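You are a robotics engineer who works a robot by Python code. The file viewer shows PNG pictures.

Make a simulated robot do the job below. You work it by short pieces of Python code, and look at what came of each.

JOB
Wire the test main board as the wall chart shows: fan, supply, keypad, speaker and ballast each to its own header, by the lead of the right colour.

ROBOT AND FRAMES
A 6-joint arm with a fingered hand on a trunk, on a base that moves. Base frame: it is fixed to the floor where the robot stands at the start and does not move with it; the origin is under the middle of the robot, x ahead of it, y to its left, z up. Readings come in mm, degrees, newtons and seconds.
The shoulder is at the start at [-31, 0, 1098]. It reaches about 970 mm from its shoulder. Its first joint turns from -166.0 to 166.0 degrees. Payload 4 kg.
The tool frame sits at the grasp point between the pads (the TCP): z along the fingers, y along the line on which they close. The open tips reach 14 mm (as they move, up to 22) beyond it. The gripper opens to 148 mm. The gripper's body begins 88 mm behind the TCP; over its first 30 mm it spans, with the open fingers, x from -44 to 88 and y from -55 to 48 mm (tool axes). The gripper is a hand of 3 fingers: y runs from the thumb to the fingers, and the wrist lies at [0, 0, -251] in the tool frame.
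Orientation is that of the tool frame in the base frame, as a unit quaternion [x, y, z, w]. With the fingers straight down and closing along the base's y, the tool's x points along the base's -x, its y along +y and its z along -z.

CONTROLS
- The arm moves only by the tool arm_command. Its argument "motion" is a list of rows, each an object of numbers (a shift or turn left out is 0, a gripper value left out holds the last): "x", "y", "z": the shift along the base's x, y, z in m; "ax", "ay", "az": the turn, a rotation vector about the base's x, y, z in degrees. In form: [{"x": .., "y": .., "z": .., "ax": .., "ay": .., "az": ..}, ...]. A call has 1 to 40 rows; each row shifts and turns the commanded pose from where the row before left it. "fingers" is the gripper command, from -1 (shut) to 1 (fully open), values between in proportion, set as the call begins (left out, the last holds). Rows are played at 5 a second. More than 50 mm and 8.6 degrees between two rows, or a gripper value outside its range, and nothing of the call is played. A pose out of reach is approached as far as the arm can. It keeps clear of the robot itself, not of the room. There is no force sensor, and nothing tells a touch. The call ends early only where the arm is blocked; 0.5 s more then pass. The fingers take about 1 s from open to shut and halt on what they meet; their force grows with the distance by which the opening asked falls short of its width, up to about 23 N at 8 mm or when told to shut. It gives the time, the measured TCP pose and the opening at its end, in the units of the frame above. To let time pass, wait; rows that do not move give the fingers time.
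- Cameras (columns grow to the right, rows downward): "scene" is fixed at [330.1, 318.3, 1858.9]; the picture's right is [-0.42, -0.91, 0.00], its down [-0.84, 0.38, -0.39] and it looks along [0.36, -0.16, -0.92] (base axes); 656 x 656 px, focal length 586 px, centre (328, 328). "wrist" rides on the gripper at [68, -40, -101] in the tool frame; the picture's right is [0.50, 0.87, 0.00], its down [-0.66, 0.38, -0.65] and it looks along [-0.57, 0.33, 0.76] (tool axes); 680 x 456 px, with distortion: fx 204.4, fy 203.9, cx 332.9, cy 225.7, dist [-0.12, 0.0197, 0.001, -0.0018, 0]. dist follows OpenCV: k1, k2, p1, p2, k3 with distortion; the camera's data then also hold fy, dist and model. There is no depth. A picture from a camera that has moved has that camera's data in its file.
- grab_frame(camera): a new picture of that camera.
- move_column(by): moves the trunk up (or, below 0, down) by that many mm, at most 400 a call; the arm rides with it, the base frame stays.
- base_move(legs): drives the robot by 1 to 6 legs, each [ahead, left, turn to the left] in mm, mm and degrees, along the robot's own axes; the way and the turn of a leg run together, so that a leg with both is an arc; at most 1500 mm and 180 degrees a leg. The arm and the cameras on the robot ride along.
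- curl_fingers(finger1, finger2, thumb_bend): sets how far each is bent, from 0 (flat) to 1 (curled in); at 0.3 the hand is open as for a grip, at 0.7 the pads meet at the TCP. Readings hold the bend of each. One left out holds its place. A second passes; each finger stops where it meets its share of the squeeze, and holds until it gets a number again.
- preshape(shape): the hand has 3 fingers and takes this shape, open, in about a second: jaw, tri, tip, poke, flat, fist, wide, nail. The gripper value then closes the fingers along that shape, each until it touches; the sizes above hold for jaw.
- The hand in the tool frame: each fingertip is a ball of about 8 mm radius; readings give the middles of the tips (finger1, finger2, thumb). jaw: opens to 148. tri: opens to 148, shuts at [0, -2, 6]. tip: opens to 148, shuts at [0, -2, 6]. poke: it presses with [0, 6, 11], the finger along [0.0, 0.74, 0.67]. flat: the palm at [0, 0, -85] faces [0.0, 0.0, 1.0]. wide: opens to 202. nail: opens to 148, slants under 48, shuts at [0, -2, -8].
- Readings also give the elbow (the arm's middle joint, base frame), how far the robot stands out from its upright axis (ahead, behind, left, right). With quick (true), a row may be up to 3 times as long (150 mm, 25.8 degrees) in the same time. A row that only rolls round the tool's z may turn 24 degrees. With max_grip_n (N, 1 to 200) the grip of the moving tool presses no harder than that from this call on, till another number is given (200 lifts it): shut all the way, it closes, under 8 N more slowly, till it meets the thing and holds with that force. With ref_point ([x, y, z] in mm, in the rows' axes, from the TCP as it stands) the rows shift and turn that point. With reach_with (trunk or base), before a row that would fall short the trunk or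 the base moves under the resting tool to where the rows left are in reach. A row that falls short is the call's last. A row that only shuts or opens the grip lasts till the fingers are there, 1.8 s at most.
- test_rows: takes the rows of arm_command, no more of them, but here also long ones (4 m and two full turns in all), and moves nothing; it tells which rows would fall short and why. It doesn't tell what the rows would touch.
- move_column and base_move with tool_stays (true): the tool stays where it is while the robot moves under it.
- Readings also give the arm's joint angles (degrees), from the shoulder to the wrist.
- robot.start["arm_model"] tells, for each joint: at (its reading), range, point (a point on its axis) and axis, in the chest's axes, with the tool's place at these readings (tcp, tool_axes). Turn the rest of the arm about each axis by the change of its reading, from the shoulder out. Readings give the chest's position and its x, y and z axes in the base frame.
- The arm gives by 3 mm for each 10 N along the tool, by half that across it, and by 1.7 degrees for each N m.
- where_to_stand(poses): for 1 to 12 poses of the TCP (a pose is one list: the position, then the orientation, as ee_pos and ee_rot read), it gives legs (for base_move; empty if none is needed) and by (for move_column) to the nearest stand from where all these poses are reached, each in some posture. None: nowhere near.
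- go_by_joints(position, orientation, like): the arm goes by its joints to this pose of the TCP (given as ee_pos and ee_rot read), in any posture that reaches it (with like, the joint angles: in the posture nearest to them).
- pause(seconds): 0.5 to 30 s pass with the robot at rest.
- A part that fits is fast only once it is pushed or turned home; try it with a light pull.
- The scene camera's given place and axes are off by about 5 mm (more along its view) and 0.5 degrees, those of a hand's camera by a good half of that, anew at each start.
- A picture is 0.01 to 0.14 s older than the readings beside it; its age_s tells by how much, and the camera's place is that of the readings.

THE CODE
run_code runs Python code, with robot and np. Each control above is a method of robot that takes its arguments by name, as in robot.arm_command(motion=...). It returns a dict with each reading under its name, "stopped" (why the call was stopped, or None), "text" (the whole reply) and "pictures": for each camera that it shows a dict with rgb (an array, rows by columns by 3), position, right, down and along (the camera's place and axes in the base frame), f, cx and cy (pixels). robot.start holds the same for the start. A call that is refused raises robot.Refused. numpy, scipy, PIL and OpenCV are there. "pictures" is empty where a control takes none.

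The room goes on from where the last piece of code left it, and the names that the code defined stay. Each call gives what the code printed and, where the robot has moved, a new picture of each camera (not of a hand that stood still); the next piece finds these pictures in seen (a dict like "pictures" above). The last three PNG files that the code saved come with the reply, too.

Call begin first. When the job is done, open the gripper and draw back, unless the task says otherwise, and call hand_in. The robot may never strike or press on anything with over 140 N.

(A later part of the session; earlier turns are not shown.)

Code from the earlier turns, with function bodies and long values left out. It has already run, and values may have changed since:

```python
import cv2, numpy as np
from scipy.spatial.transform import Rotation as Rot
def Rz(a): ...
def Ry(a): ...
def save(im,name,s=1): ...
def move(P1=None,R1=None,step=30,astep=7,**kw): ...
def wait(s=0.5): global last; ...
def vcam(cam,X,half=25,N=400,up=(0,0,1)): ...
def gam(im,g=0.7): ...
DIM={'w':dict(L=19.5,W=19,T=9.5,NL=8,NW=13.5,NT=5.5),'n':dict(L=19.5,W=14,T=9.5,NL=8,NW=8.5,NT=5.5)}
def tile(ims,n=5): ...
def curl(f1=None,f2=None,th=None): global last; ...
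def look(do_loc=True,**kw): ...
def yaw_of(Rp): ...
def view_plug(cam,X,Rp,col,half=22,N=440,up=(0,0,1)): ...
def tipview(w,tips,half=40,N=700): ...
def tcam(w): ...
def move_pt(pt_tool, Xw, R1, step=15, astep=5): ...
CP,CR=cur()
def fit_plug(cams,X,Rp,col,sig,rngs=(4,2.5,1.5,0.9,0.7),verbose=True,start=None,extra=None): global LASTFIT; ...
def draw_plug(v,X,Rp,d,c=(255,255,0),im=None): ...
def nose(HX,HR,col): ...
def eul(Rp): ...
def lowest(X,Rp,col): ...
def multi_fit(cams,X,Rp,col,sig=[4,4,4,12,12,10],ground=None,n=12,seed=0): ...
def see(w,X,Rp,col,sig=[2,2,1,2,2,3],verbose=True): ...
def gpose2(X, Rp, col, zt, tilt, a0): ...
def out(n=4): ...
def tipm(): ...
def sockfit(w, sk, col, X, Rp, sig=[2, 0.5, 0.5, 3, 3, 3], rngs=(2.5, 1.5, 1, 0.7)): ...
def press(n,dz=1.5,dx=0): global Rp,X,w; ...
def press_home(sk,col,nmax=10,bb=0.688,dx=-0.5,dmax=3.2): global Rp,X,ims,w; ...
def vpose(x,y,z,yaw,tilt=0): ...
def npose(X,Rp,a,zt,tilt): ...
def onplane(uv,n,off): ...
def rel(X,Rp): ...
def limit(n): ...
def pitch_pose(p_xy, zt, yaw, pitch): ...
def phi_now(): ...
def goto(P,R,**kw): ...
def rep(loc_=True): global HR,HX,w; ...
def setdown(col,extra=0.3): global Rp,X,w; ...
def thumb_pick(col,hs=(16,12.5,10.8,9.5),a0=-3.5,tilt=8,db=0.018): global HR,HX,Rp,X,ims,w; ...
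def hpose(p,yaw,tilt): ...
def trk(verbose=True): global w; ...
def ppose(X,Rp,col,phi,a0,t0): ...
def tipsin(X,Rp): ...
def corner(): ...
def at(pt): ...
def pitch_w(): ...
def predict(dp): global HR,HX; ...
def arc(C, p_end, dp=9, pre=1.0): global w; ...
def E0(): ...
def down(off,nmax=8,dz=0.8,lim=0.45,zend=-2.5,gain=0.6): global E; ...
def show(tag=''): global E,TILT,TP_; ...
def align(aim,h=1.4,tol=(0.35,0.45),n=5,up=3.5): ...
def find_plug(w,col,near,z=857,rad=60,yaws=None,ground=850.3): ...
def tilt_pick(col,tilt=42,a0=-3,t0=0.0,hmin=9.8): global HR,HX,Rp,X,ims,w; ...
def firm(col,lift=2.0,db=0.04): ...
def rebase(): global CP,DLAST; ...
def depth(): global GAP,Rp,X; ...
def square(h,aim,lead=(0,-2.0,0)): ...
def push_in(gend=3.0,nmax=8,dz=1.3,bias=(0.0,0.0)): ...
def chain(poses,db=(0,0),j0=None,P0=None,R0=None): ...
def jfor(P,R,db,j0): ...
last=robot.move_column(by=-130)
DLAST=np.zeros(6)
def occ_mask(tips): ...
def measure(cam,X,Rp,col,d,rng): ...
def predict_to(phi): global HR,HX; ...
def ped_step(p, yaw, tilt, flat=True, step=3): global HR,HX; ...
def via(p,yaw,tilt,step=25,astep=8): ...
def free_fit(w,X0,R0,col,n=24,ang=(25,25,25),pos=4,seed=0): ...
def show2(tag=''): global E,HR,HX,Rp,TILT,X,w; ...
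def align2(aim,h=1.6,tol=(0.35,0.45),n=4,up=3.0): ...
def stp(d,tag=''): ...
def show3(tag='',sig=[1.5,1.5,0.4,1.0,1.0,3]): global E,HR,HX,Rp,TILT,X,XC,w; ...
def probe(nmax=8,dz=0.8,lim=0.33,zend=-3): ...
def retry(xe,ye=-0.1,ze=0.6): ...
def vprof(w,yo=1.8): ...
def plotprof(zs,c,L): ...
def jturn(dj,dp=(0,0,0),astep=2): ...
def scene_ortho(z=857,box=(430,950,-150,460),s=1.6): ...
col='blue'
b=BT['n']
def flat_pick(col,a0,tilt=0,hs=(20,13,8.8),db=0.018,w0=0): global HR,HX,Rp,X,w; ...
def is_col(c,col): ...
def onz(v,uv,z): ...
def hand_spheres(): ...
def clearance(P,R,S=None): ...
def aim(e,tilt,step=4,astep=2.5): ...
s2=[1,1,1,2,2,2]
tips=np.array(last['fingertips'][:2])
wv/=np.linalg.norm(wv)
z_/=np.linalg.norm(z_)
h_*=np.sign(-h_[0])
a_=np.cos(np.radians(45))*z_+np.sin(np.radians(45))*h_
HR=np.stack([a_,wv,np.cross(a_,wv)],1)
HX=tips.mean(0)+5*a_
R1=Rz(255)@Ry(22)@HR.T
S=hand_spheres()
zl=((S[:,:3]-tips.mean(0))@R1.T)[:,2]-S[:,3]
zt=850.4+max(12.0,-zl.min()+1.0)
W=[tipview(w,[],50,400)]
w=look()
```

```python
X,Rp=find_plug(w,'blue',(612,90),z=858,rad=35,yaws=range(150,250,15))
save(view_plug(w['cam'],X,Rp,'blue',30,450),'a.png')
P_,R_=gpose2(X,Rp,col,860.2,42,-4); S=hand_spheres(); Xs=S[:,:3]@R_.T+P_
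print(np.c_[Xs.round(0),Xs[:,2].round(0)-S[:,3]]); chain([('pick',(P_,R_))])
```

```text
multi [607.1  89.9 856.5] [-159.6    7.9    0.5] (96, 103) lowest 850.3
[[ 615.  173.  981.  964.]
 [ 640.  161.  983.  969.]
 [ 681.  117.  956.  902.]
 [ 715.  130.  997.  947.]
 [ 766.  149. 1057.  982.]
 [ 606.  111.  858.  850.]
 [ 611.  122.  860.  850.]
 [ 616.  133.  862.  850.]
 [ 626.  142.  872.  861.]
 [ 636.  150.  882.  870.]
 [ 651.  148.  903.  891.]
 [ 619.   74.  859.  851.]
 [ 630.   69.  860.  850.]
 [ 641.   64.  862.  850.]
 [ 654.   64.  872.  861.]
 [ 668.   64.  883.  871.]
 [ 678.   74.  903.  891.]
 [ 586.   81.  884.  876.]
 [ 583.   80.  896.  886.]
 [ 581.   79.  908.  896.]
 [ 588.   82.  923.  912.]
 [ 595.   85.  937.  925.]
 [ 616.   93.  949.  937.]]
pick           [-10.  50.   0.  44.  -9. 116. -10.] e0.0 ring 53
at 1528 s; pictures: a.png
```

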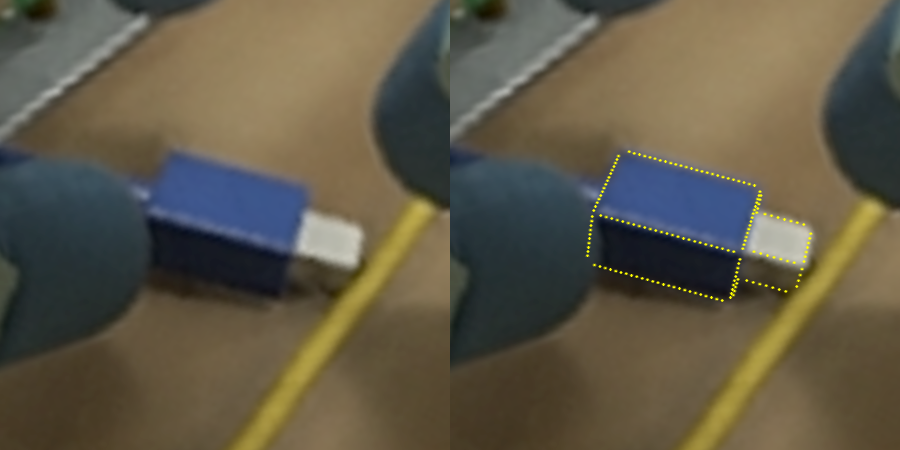

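```python
goto(*hpose([606,60,895],240,15),step=15,astep=5); wait(); w=look()
XY,RY=find_plug(w,'yellow',(605,-6),z=855,rad=22,yaws=[265,280,295]); v1=view_plug(w['cam'],XY,RY,'yellow',30,400)
goto(*gpose2(X,Rp,col,890,28,-3.5),step=15,astep=6); wait(); w=look(); X,Rp=see(w,X,Rp,col,sig=[3,3,1.2,3,4,4])
tilt_pick(col,28,-4.5,-0.5,9.2); save(v1,'c.png')
```

```text
loc [-1.75 -0.61 -1.61  0.07  0.1  -0.19] inl 6 / 7 med 0.25
multi [593.4  -5.4 855.2] [-65.5   0.    2.7] (22, 25) lowest 850.1
loc [-2.37 -0.84 -1.45  0.03  0.1  -0.11] inl 34 / 40 med 0.13
  see [607.6  89.1 855.6] [-159.8    7.2    0.7] 61 69
  see [607.7  88.8 855.1] [-160.4    6.5   -0.1] 68 81
[[-7.5, -18.3, 22.1], [-8.6, 18.6, 21.3]] [-2.7 -1.5 -0.9] 29
  see [607.7  88.7 854.6] [-159.2    8.6    0.6] 83 98
[[-8.5, -18.7, 11.2], [-8.4, 18.2, 10.2]] [-2.5 -0.9 -0.5] 27
  see [607.8  88.4 854.6] [-159.8    8.    -0.4] 89 107
[[-6.9, -18.5, 5.8], [-7.8, 18.4, 5.2]] [-2.1 -1.  -0.5] 24
off by [-3.9 -1.9 -0.4  0.2  0.  -0.4]
  see [607.6  88.5 854.4] [-160.6    6.7   -0.8] 82 94
[[-4.0, -16.7, 5.7], [-4.6, 15.9, 5.7]] [-3.1 -1.3 -0.1] [-9.2, 36.8, 0.0, 63.8, -6.4, 95.1, -8.7]
at 1539 s; pictures: scene, wrist, a.png, b.png, c.png
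```

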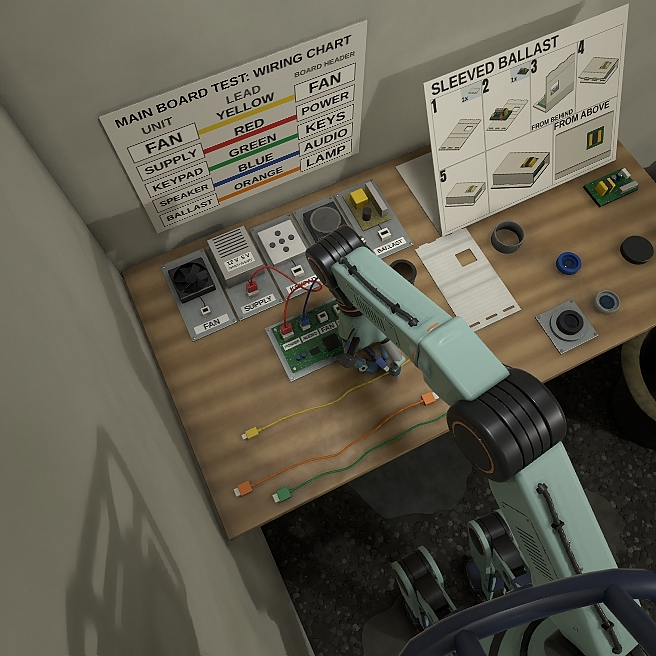

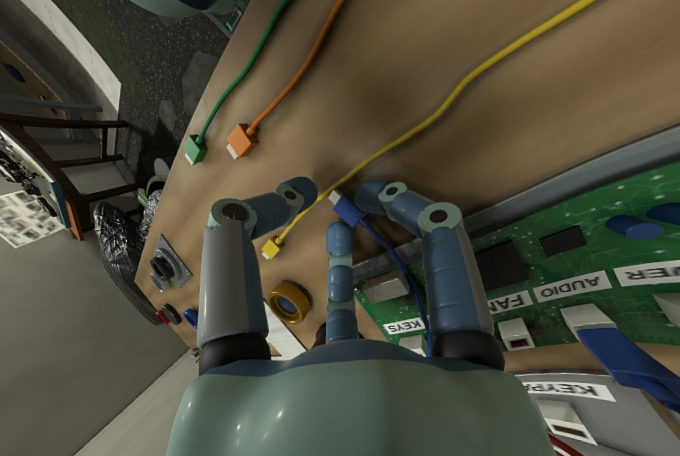

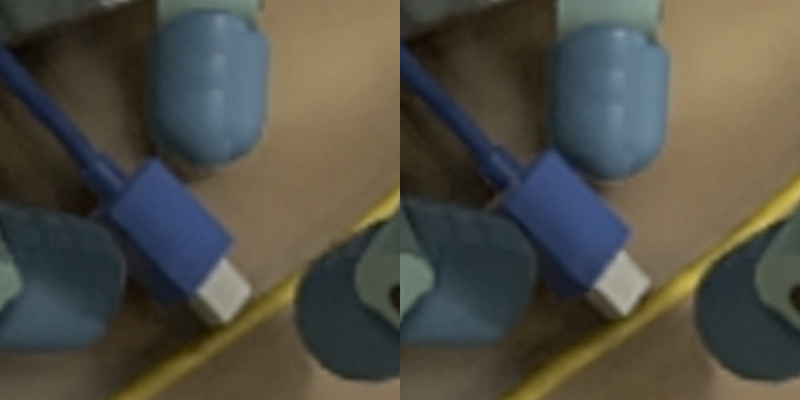

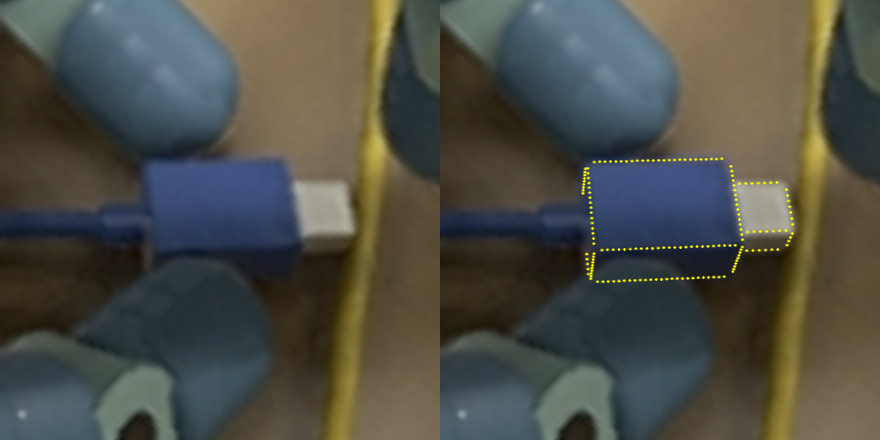

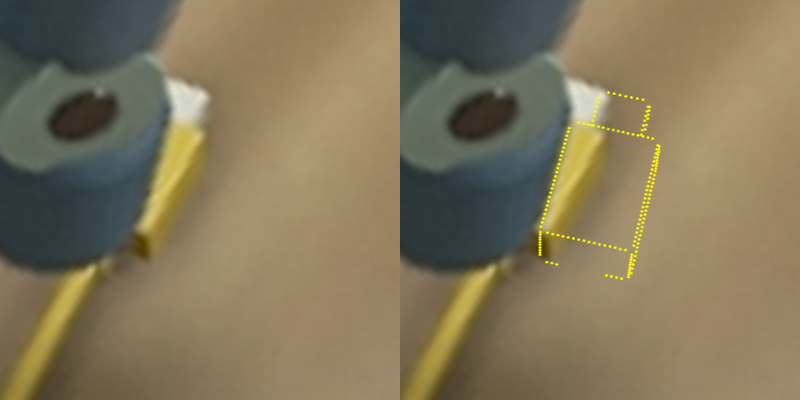

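```python
XY,RY=find_plug(w,'yellow',(603,-6),z=855,rad=22,yaws=[265,280,295]); v1=view_plug(w['cam'],XY,RY,'yellow',30,400)
ims=[]; move(CP+[0,0,-1.1]); wait(); w=look(verbose=False); X,Rp=multi_fit(w['cam'],X+[0,0,1.5],Rp,col,sig=[2,2,1.5,3,4,3],ground=850.4,n=6); print(tipsin(X,Rp),w['d'].round(1))
HX,HR=w['TR'].T@(X-w['TP']),w['TR'].T@Rp
curl(b+0.014,b+0.014,0.6); wait(); trk(); print(last['fingertips'][:2])
move(CP+[0,0,10],step=3); wait(); trk()
save(np.hstack(ims+[v1]),'a.png')
```

```text
multi [602.1  -2.  854.7] [-77.8   0.5   0.4] (71, 73) lowest 849.8
multi [607.6  89.  855.7] [-161.4    6.1   -1.9] (76, 91) lowest 849.7
[[-4.5, -15.3, 3.3], [-3.6, 15.1, 4.1]] [-2.3 -1.1  1.1 -0.  -0.1 -0.5]
  X [3.  8.  8.9] phi 33.3 w [-0.98 -0.11  0.16] inl 75 / 81 tips [[-2.7, -13.0, 1.1], [-3.9, 13.0, 3.3]]
[[15.1, 11.1, 4.4], [-10.7, 7.9, 6.1]]
  X [2.9 8.3 9.6] phi 30.4 w [-0.98 -0.14  0.16] inl 73 / 81 tips [[-3.6, -13.4, 2.1], [-4.0, 12.8, 4.1]]
at 1544 s; pictures: scene, wrist, a.png
```

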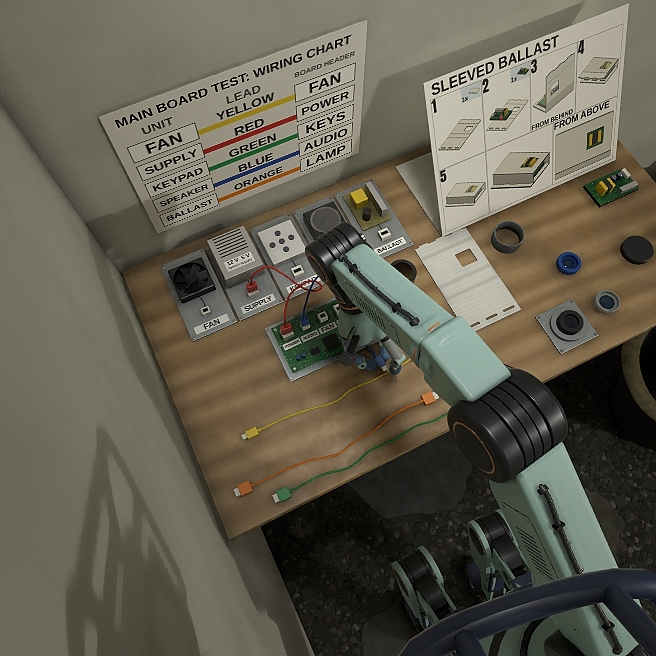

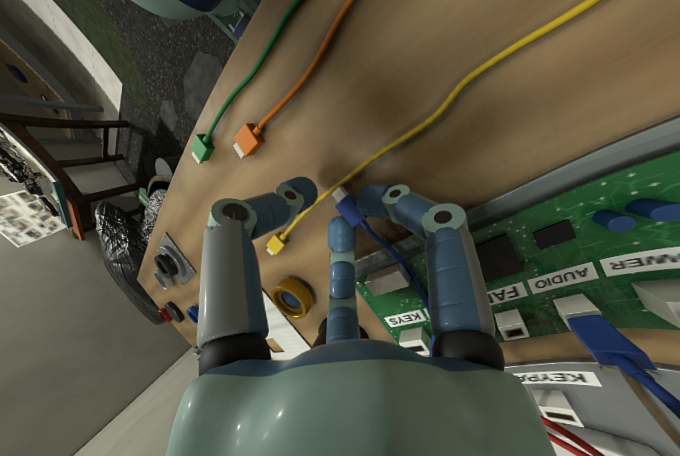

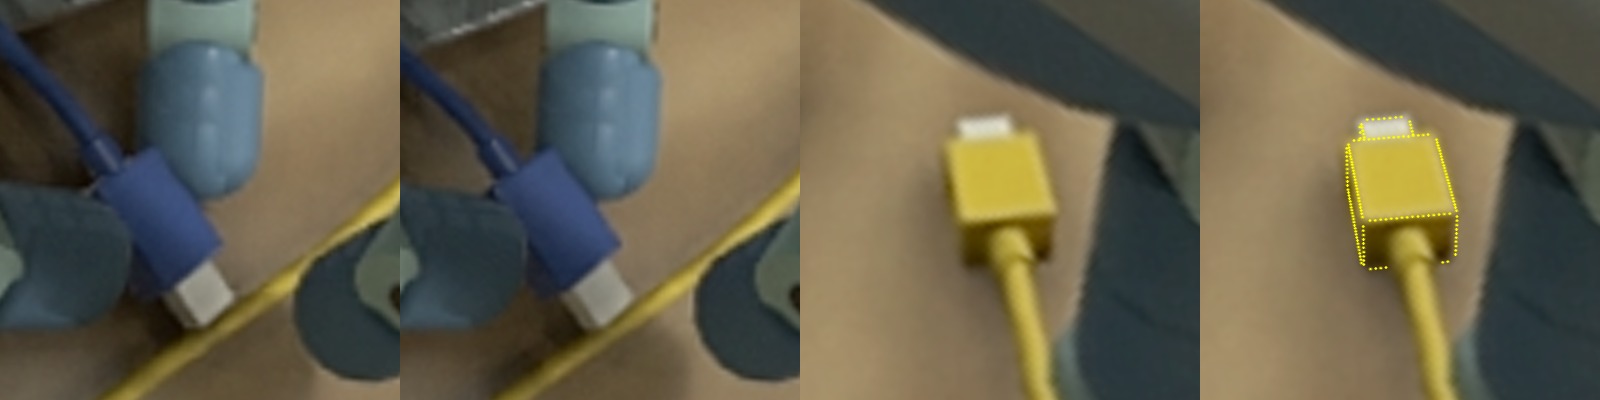

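```python
ims=[]
via([600,70,882],235,28,step=10,astep=6); via([594,38,876],281,32,step=10,astep=6); wait(); trk()
X2,R2=multi_fit(w['cam'],XY,RY,'yellow',sig=[4,4,0.7,2,2,5],ground=850.4,n=14); print(LASTFIT['inl'],w['nf'],w['d'].round(1))
save(np.hstack([ims[-1],view_plug(w['cam'],X2,R2,'yellow',30,400)]),'a.png')
```

```text
X [3.3 8.3 9. ] phi 31.8 w [-0.97 -0.23  0.12] inl 72 / 85 tips [[-2.7, -12.9, 2.6], [-4.7, 13.3, 2.4]]
multi [602.4  -2.4 855. ] [-76.5   0.8   2.5] (91, 107) lowest 849.7
91 3 [-1.4 -2.1 -1.9  0.1  0.1 -0.1]
at 1548 s; pictures: scene, wrist, a.png
```

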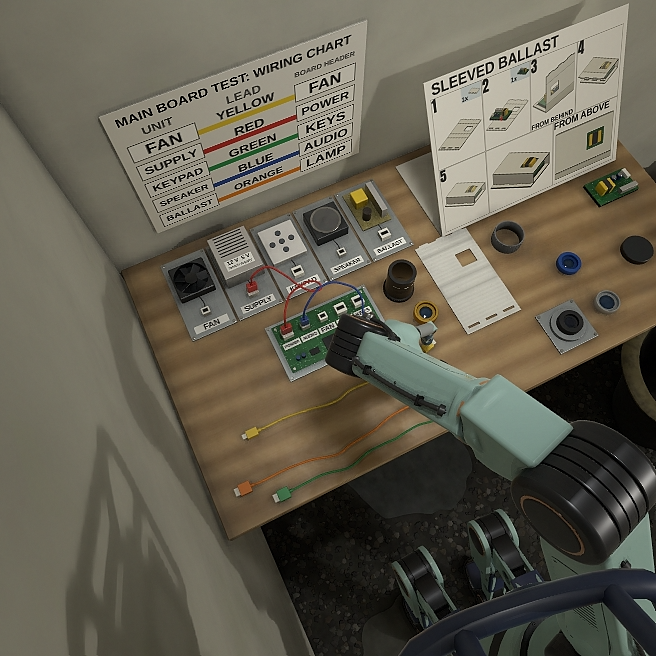

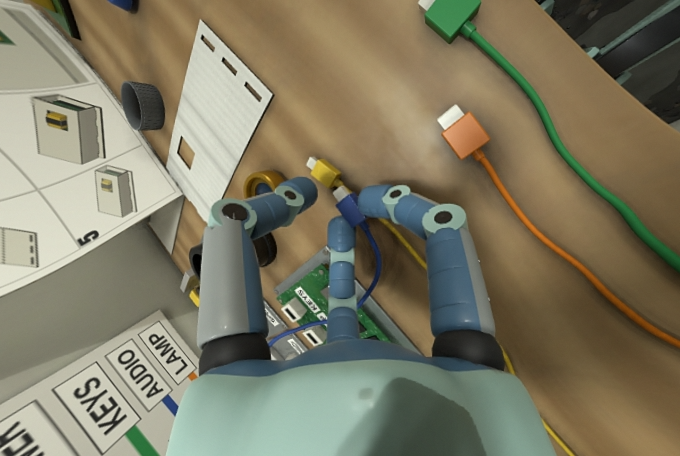

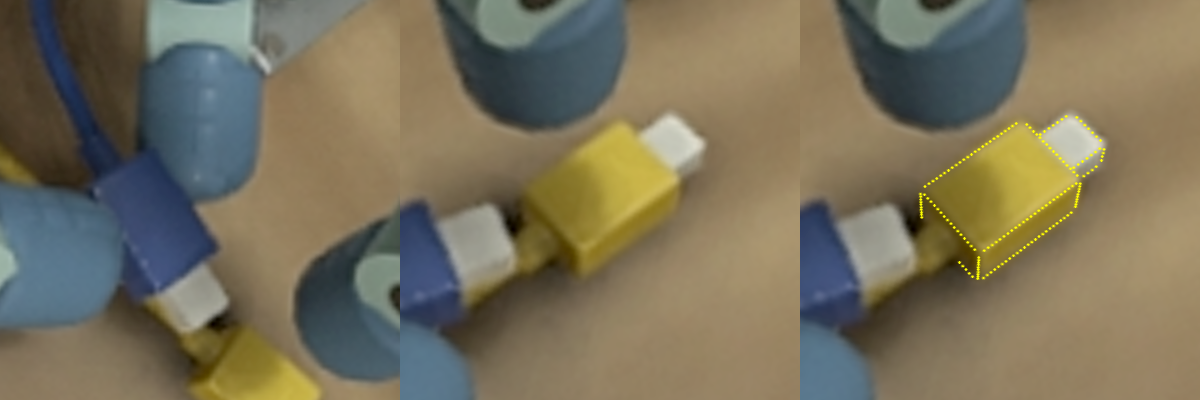

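```python
XY,RY=X2,R2; ims=[]; DLAST[2]=-0.5
yw=yaw_of(RY); p=XY+RY@[-2.0,0,0]
ped_step([p[0],p[1],873],yw,34,flat=False,step=8)
ped_step([p[0],p[1],867.8],yw,34,flat=False)
curl(b+0.008,b+0.008,0.6); wait(); trk(); print(last['fingertips'])
ped_step([p[0],p[1],866.0],yw,46,step=1); print(last['fingertips'])
save(np.hstack(ims),'a.png'); save(view_plug(tcam(w),HX,HR,col,30,400,(0,0,-1)),'b.png')
```

```text
tilt 34 phi 32.2 eul [-90.7  -1.8   2.2] X [603.5  -5.2 869.3] tips [[-2.8, -12.9, 2.7], [-4.5, 13.3, 2.3]] inl 70 d [ 0.2 -3.1 -1.3] 1
tilt 34 phi 31.8 eul [-90.8  -2.1   2.1] X [603.3  -5.  864.3] tips [[-2.8, -12.9, 2.6], [-4.6, 13.3, 2.3]] inl 66 d [ 0.1 -2.9 -1.2] 2
  X [ 0.9  5.9 11. ] phi -4.1 w [-0.98 -0.17  0.14] inl 10 / 26 tips [[0.2, -12.2, 3.3], [-4.1, 12.5, 7.1]]
[[12.3, 7.9, 6.1], [-13.0, 8.2, 6.0], [-0.7, -27.3, 6.2]]
tilt 46 phi 52.5 eul [-87.8   6.4   0.3] X [602.2  -1.1 857.2] tips [[2.3, -13.2, 8.0], [-3.3, 13.3, 7.0]] inl 16 d [-0.3 -2.9 -1.3] 1
[[14.1, 7.8, 6.1], [-13.0, 8.2, 6.0], [-0.7, -27.3, 6.2]]
at 1555 s; pictures: scene, wrist, a.png, b.png
```

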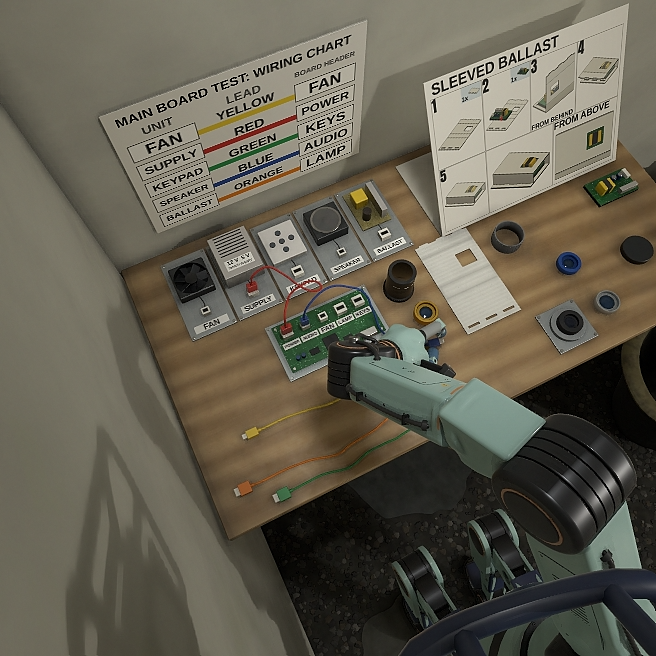

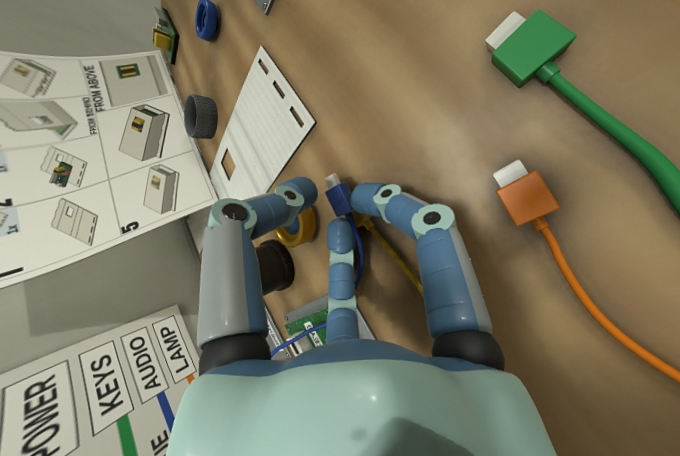

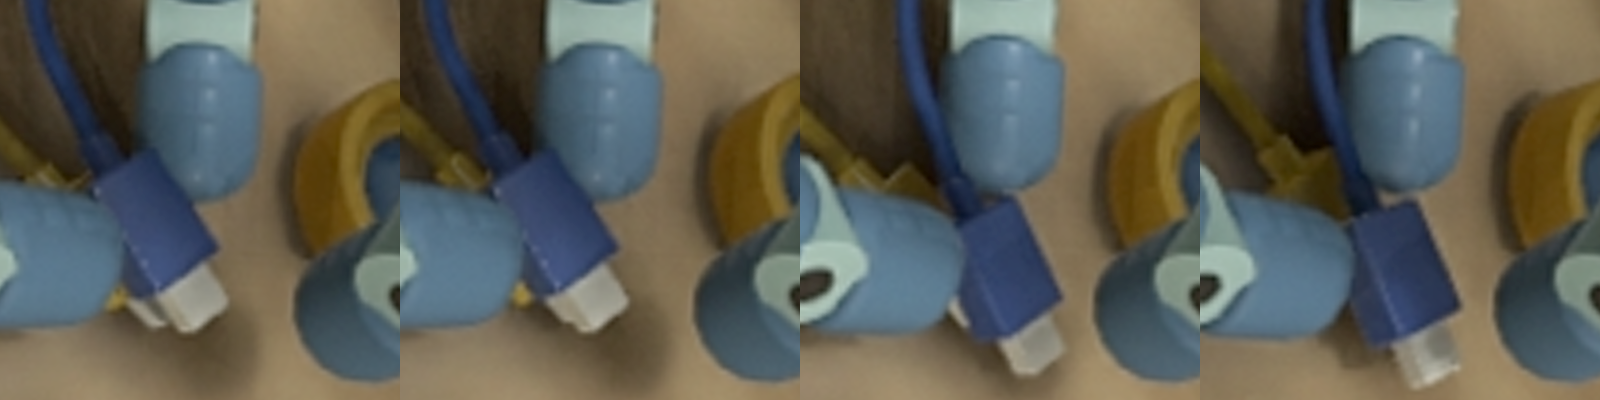

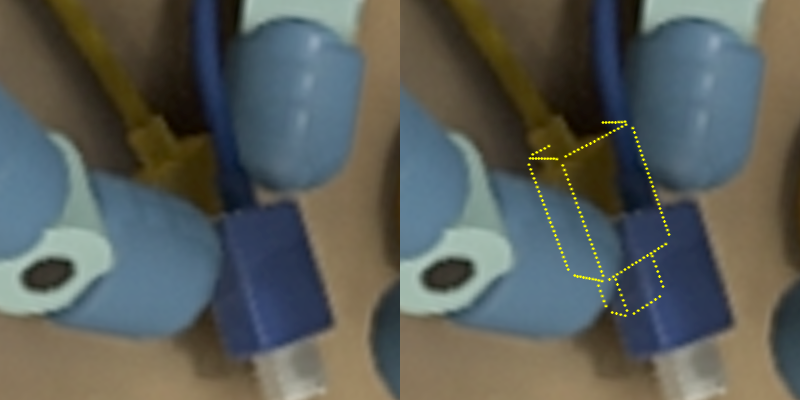

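```python
w=look(verbose=False)
n_,X,Rp=free_fit(w,XY+RY@[11,0,9.3],Rz(268)@Ry(3),col,n=24,ang=(8,10,10))
print(n_,X.round(1),eul(Rp),tipsin(X,Rp),'rel yellow',((X-XY)@RY).round(1),w['d'].round(1))
save(view_plug(w['cam'],X,Rp,col,30,500),'b.png')
```

```text
89 [601.7 -13.9 866.2] [-103.7  -13.1    1.3] [[-6.1, -14.3, 0.3], [-18.5, 9.7, 2.4]] rel yellow [10.9 -2.9 11.5] [-0.3 -2.9 -1.3 -0.   0.  -0. ]
at 1555 s; pictures: b.png
```

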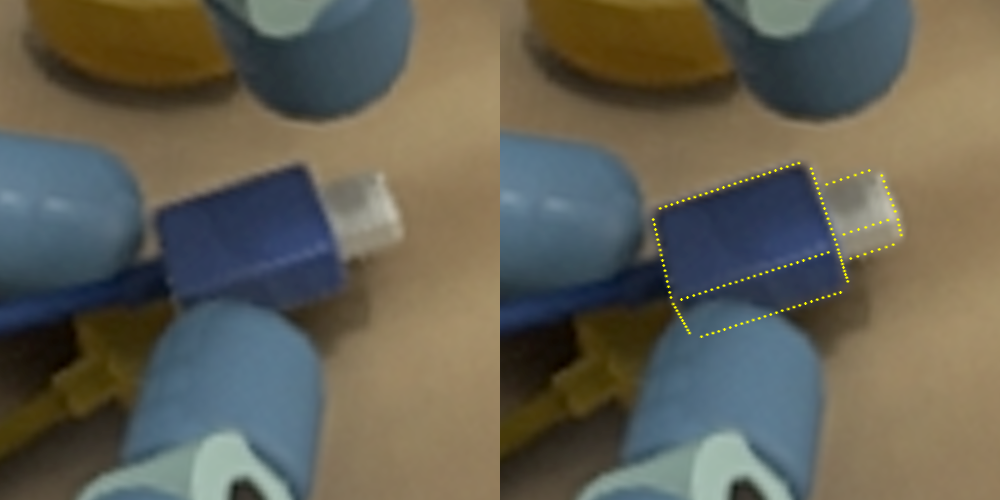

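```python
ims=[]
curl(0.645,0.645,0.6); wait(); w=look(verbose=False); ims.append(tipview(w,[],45,400))
move(CP+[0,0,14],step=4); wait(); w=look(verbose=False); ims.append(tipview(w,[],45,400))
via([592,5,895],250,15,step=10,astep=5); wait(); w=look(); ims.append(tipview(w,[],70,400))
X,Rp=find_plug(w,'blue',(595,-20),z=858,rad=45,yaws=range(200,300,15))
save(np.hstack(ims),'a.png'); save(view_plug(w['cam'],X,Rp,'blue',35,450),'b.png')
```

```text
loc [-0.36 -1.43 -1.28 -0.02  0.02 -0.02] inl 1 / 1 med 0.01
multi [599.2 -12.3 857.7] [-145.6   11.1   -3.7] (54, 72) lowest 850.7
at 1562 s; pictures: scene, wrist, a.png, b.png
```

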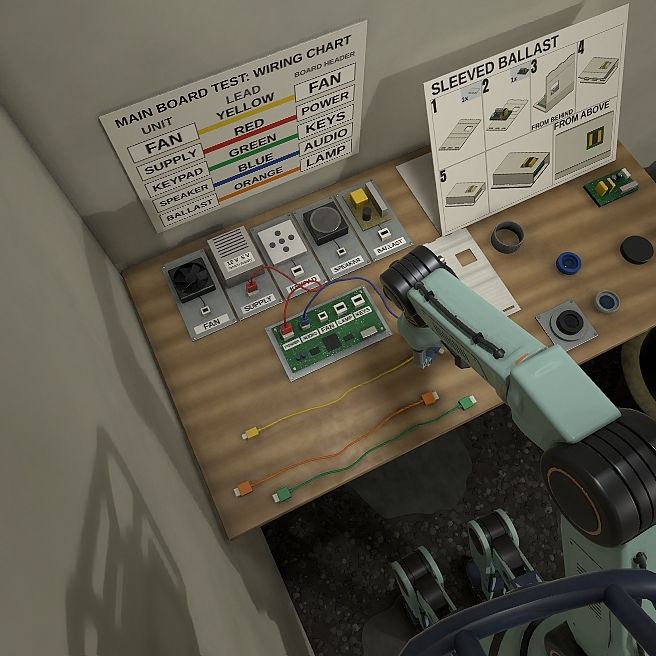

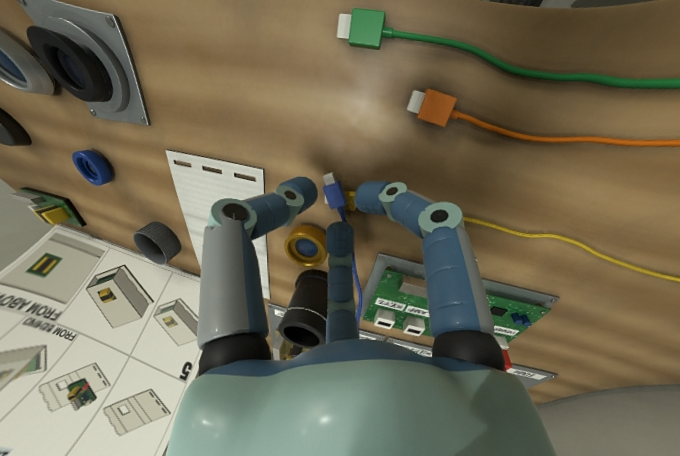

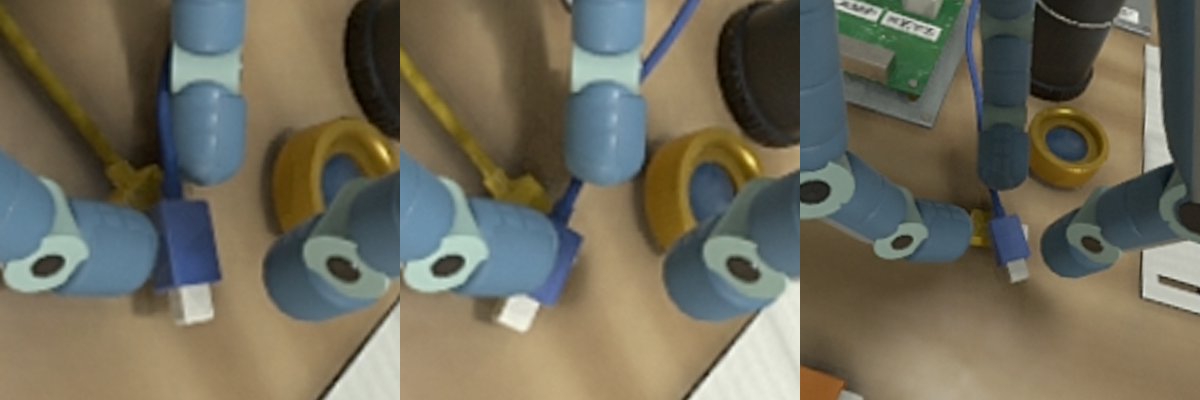

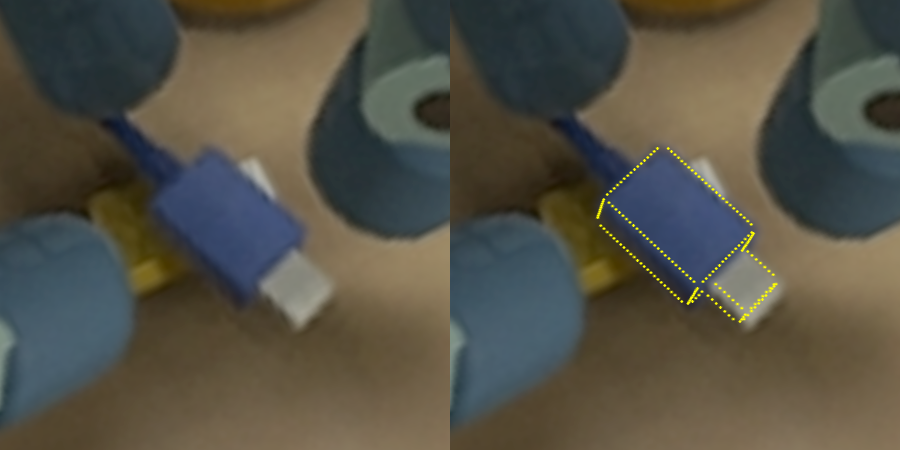

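```python
n_,X,Rp=free_fit(w,np.array([596,-11,864.5]),Rz(213),col,n=16,ang=(6,8,6))
print(n_,X.round(1),eul(Rp),'rel yellow',((X-XY)@RY).round(1))
X2,R2=fit_plug(w['cam'],XY,RY,'yellow',[2,2,0.5,1,1,5],rngs=(2.5,1.5,1,0.7)); print(X2.round(1),eul(R2),'yellow in blue',((X2-X)@Rp).round(1))
v=vcam(w['cam'],X,35,600); v['rgb']=gam(v['rgb'],0.8); im=draw_plug(v,X,Rp,DIM['n']); im=draw_plug(v,X2,R2,DIM['n'],c=(255,0,0),im=im); save(np.hstack([v['rgb'],im]),'b.png')
```

```text
77 [596.2 -12.  862.6] [-147.7    5.8    2.9] rel yellow [ 7.7 -7.9  8.1]
plug fit [ 1.05  0.03  0.06 -0.25 -0.06 -1.57] n 30 inl 28 med px 0.17
[602.7  -3.4 855. ] [-78.1   0.8   2.3] yellow in blue [-9.2 -4.2 -8.4]
at 1562 s; pictures: b.png
```

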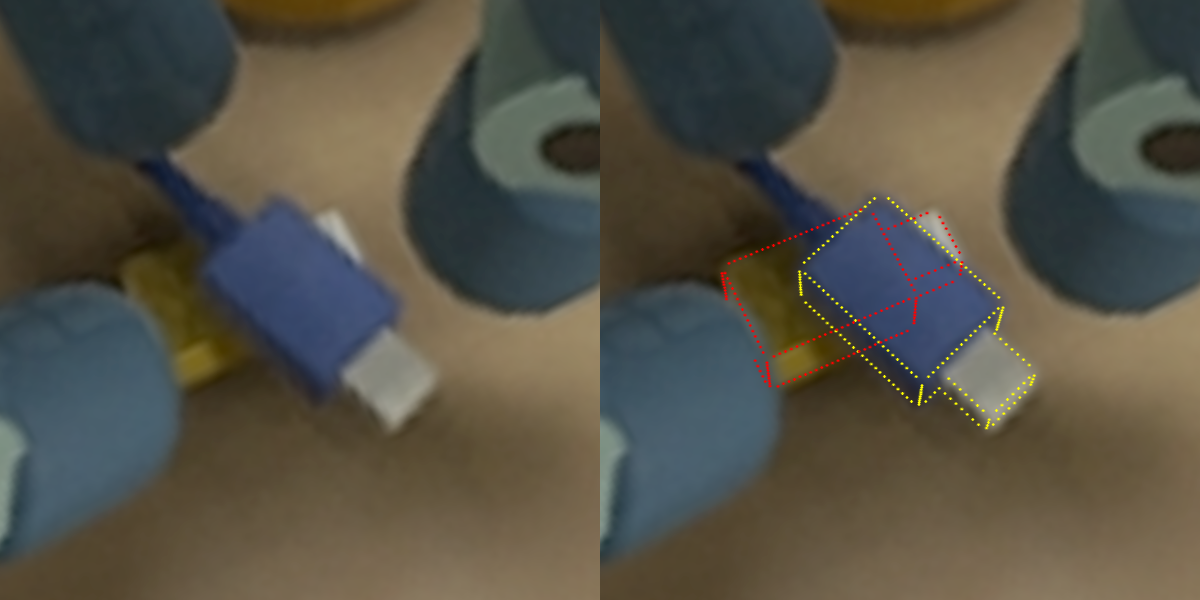

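```python
ims=[]; curl(b-0.008,b-0.008,0.6)
X=X+(w['cam']['position']-X)*(864.2-X[2])/(w['cam']['position'][2]-X[2]); Rp=Rz(yaw_of(Rp))@Ry(3)
for h in (880,871,866.5):
    goto(*gpose2(X,Rp,col,h,8,0.0),step=5,astep=5); wait(); w=look(verbose=False); ims.append(tipview(w,[],35,400))
    X2,R2=fit_plug(w['cam'],X,Rp,col,[2,2,0.7,3,3,3],rngs=(2.5,1.5,1,0.7),verbose=False)
    if LASTFIT['inl']>40: X,Rp=X2,R2
    print(h,X.round(1),eul(Rp),LASTFIT['inl'],tipsin(X,Rp),w['nf'],w['d'][:3].round(1))
HX,HR=w['TR'].T@(X-w['TP']),w['TR'].T@Rp
save(tile(ims,3),'a.png')
```

```text
880 [594.1 -11.2 864.4] [-148.7    3.     0.8] 48 [[-3.1, -15.1, 15.5], [-3.1, 18.1, 14.8]] 10 [-0.5 -1.  -0.4]
871 [593.5 -11.5 864.7] [-148.8    3.8    0.8] 50 [[0.8, -16.0, 6.4], [1.3, 17.2, 5.7]] 12 [-2.3 -2.1 -0.5]
Traceback (most recent call last):
  File "code256", line 4, in <module>
    goto(*gpose2(X,Rp,col,h,8,0.0),step=5,astep=5); wait(); w=look(verbose=False); ims.append(tipview(w,[],35,400))
    ~~~~^^^^^^^^^^^^^^^^^^^^^^^^^^^^^^^^^^^^^^^^^^
  File "code131", line 1, in goto
    def goto(P,R,**kw): return move(P-DLAST[:3],R,**kw)
                               ~~~~^^^^^^^^^^^^^^^^^^^^
  File "code12", line 20, in move
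    r=cmd(rows_to(CP,CR,P1,R1,step,astep),**kw)
  File "code63", line 27, in cmd
    if v<5 and v<c0[k]-0.01: raise RuntimeError('clearance %s %.0f at %s'%(k,v,P.round(0)))
                             ^^^^^^^^^^^^^^^^^^^^^^^^^^^^^^^^^^^^^^^^^^^^^^^^^^^^^^^^^^^^^^
RuntimeError: clearance ring 3 at [589. -13. 874.]
at 1566 s; pictures: scene, wrist
```

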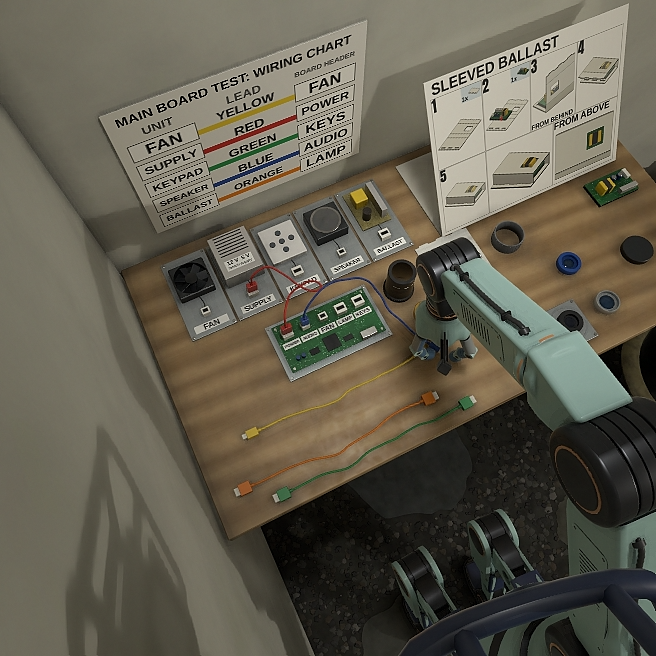

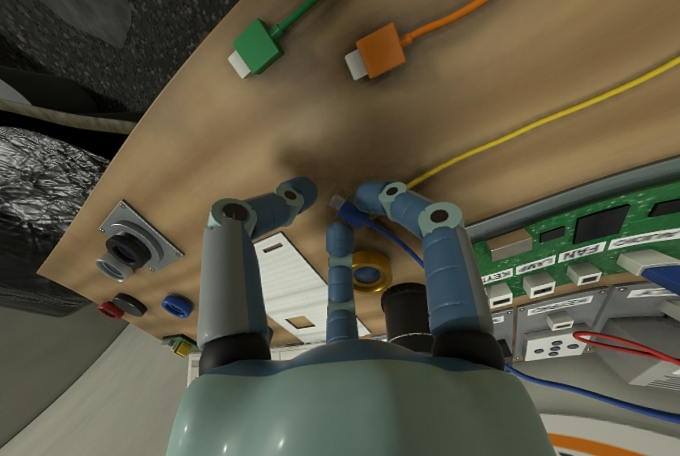

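```python
ims=[]
goto(*gpose2(X,Rp,col,866.6,-2,1.0),step=3,astep=4); wait(); w=look(verbose=False); ims.append(tipview(w,[],35,400))
X2,R2=fit_plug(w['cam'],X,Rp,col,[2,2,0.7,3,3,3],rngs=(2.5,1.5,1,0.7),verbose=False)
if LASTFIT['inl']>35: X,Rp=X2,R2
print(X.round(1),eul(Rp),LASTFIT['inl'],tipsin(X,Rp),w['nf'],w['d'][:3].round(1))
HX,HR=w['TR'].T@(X-w['TP']),w['TR'].T@Rp
curl(b+0.014,b+0.014,0.6); wait(); trk(); print(last['fingertips'][:2])
move(CP+[-2,0,9],step=3); wait(); trk()
save(np.hstack(ims+[view_plug(tcam(w),HX,HR,col,30,400,(0,0,-1))[:,400:]]),'a.png')
```

```text
[594.1 -11.1 864.9] [-148.3    4.3    0.8] 46 [[0.3, -16.4, 1.9], [1.1, 16.8, 1.1]] 8 [-1.8 -1.5 -0.4]
  X [-0.1  8.4  7.8] phi 8.4 w [-1.    0.07 -0.03] inl 41 / 51 tips [[-0.0, -13.2, 2.2], [0.8, 13.3, 1.5]]
[[13.1, 7.2, 6.0], [-13.4, 8.3, 6.1]]
  X [-0.2  8.4  7.9] phi 7.6 w [-1.    0.06 -0.01] inl 43 / 58 tips [[0.2, -13.3, 2.1], [0.7, 13.2, 1.9]]
at 1571 s; pictures: scene, wrist, a.png
```

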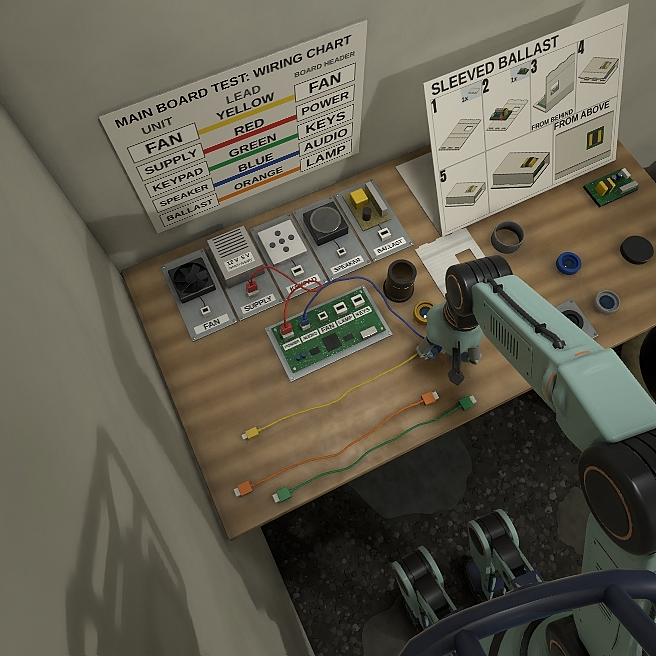

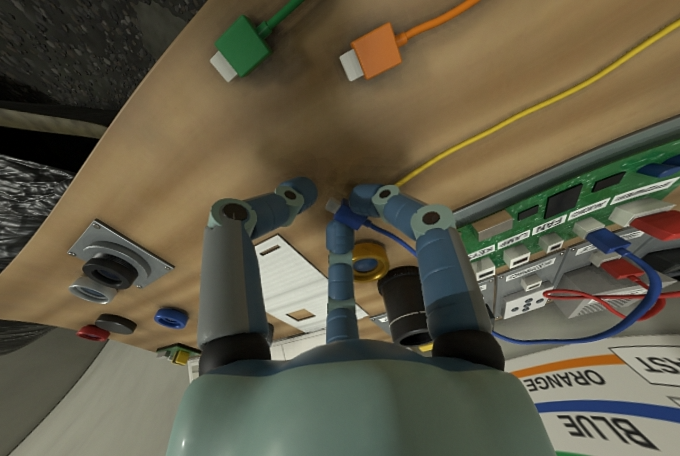

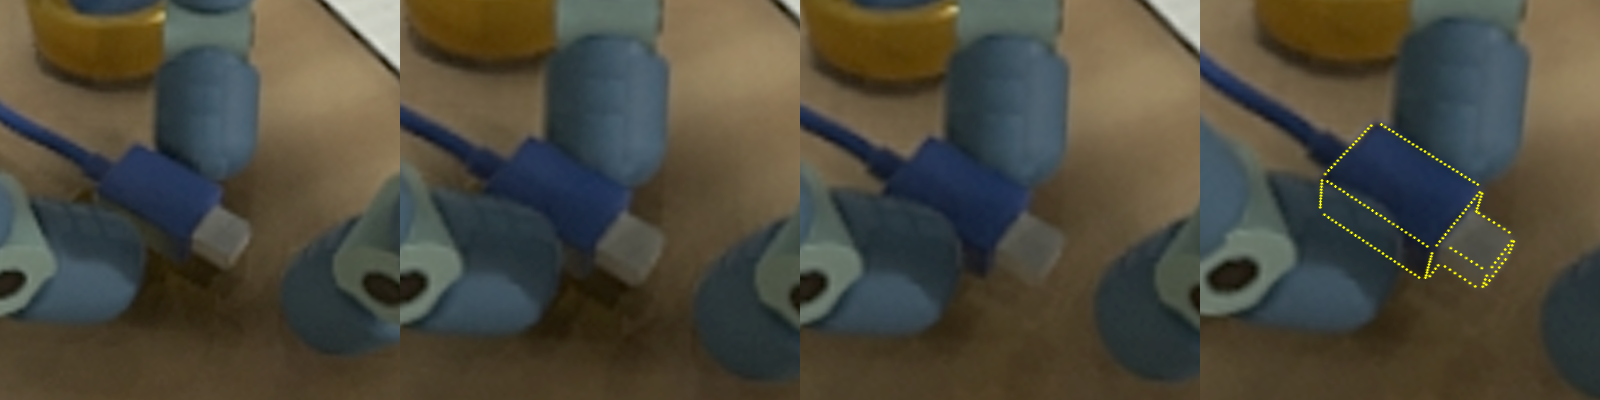

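```python
ims=[]
via([600,25,882],205,0,step=12,astep=6); via([622,85,880],185,0,step=12,astep=6); wait(); trk()
print(at(tipm()).round(1),w['nf'])
move(CP+np.array([622,84,863])-at(tipm()),step=4); wait(); predict_to(15); trk(); print(at(tipm()).round(1),eul(w['TR']@HR),lowest(at(HX),w['TR']@HR,col))
save(np.hstack(ims+[gam(vcam(w['cam'],[650,85,865],55,400)['rgb'],0.8)]),'a.png')
```

```text
X [0.  8.4 8. ] phi 10.4 w [-1.    0.09 -0.  ] inl 46 / 61 tips [[-0.4, -13.1, 2.0], [1.0, 13.4, 2.0]]
[621.2  88.3 882.1] 39
  X [0.1 8.6 7.5] phi 13.7 w [-1.    0.05 -0.  ] inl 44 / 55 tips [[0.3, -13.0, 1.7], [0.6, 13.5, 1.6]]
[622.   83.3 862.7] [-172.3   13.6   -0.2] 854.1472102501738
at 1577 s; pictures: scene, wrist, a.png
```

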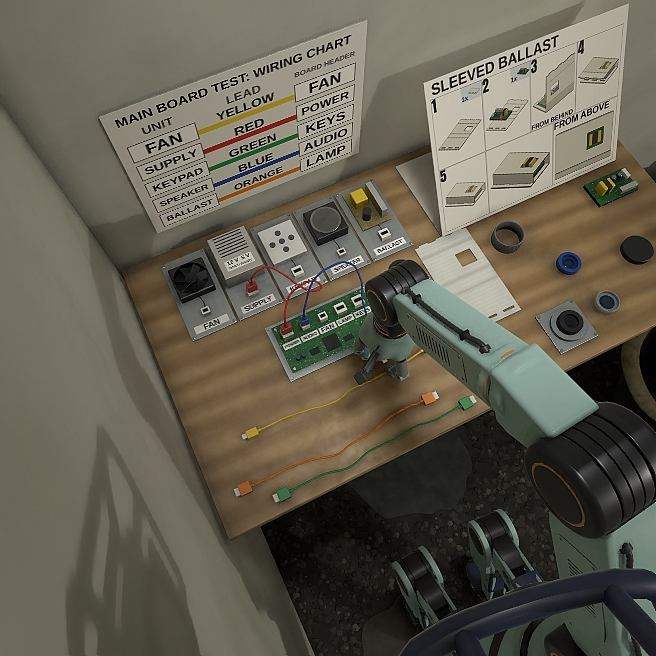

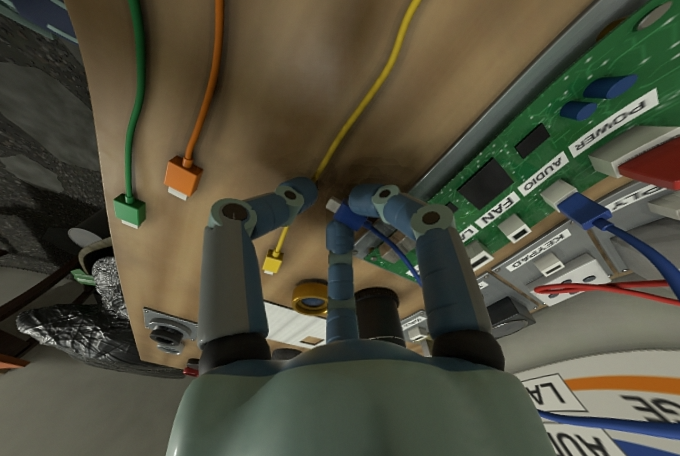

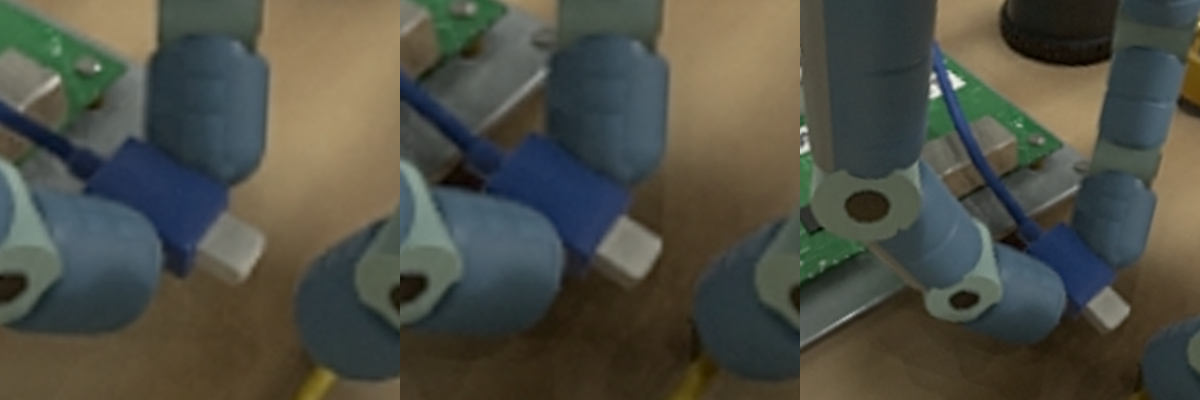

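```python
ims=[]
move(CP+[1.5,0,-2.6],step=1.5); wait(); curl(b-0.02,b-0.02,0.6); wait(); w=look(verbose=False); ims.append(tipview(w,[],35,400))
move(CP+[-3,0,16],step=5); wait(); w=look(verbose=False)
X,Rp=multi_fit(w['cam'],np.array([621,84,858.]),Rz(187)@Ry(16),col,sig=[5,4,2,5,8,10],ground=850.4,n=16)
save(np.hstack(ims+[view_plug(w['cam'],X,Rp,col,35,400)]),'a.png')
for tl in (30,36,40):
    P_,R_=gpose2(X,Rp,col,860.2,tl,-4); curl_=None; S=hand_spheres(); Xs=S[:,:3]@R_.T+P_; r=S[:,3]
    def bx(lo,hi): return (np.linalg.norm(np.maximum(np.maximum(np.array(lo)-Xs,Xs-np.array(hi)),0),axis=1)-r).min()
    print(tl,'pcb %.1f grey %.1f plate %.1f keys %.1f'%(bx([656,57,860],[753,243,862.4]),bx([660,70,862],[676,100,870]),bx([646,45,850],[760,255,852.5]),bx([720,60,862],[740,240,876]))); chain([('pick',(P_,R_))])
```

```text
multi [623.4  83.2 860.4] [-176.3   24.    -5.8] (86, 90) lowest 850.3
30 pcb 0.8 grey 12.7 plate 1.9 keys 45.5
pick           [ -5.  42.   0.  54.   0. 102.   3.] e0.0 ring 35
36 pcb -0.1 grey 12.4 plate 0.1 keys 37.9
pick           [ -5.  48.   0.  44.   0. 112.   3.] e0.0 tube 30
40 pcb -0.5 grey 12.3 plate -1.2 keys 31.4
pick           [ -5.  53.   0.  36.   1. 119.   3.] e0.0 tube 26
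at 1582 s; pictures: scene, wrist, a.png
```

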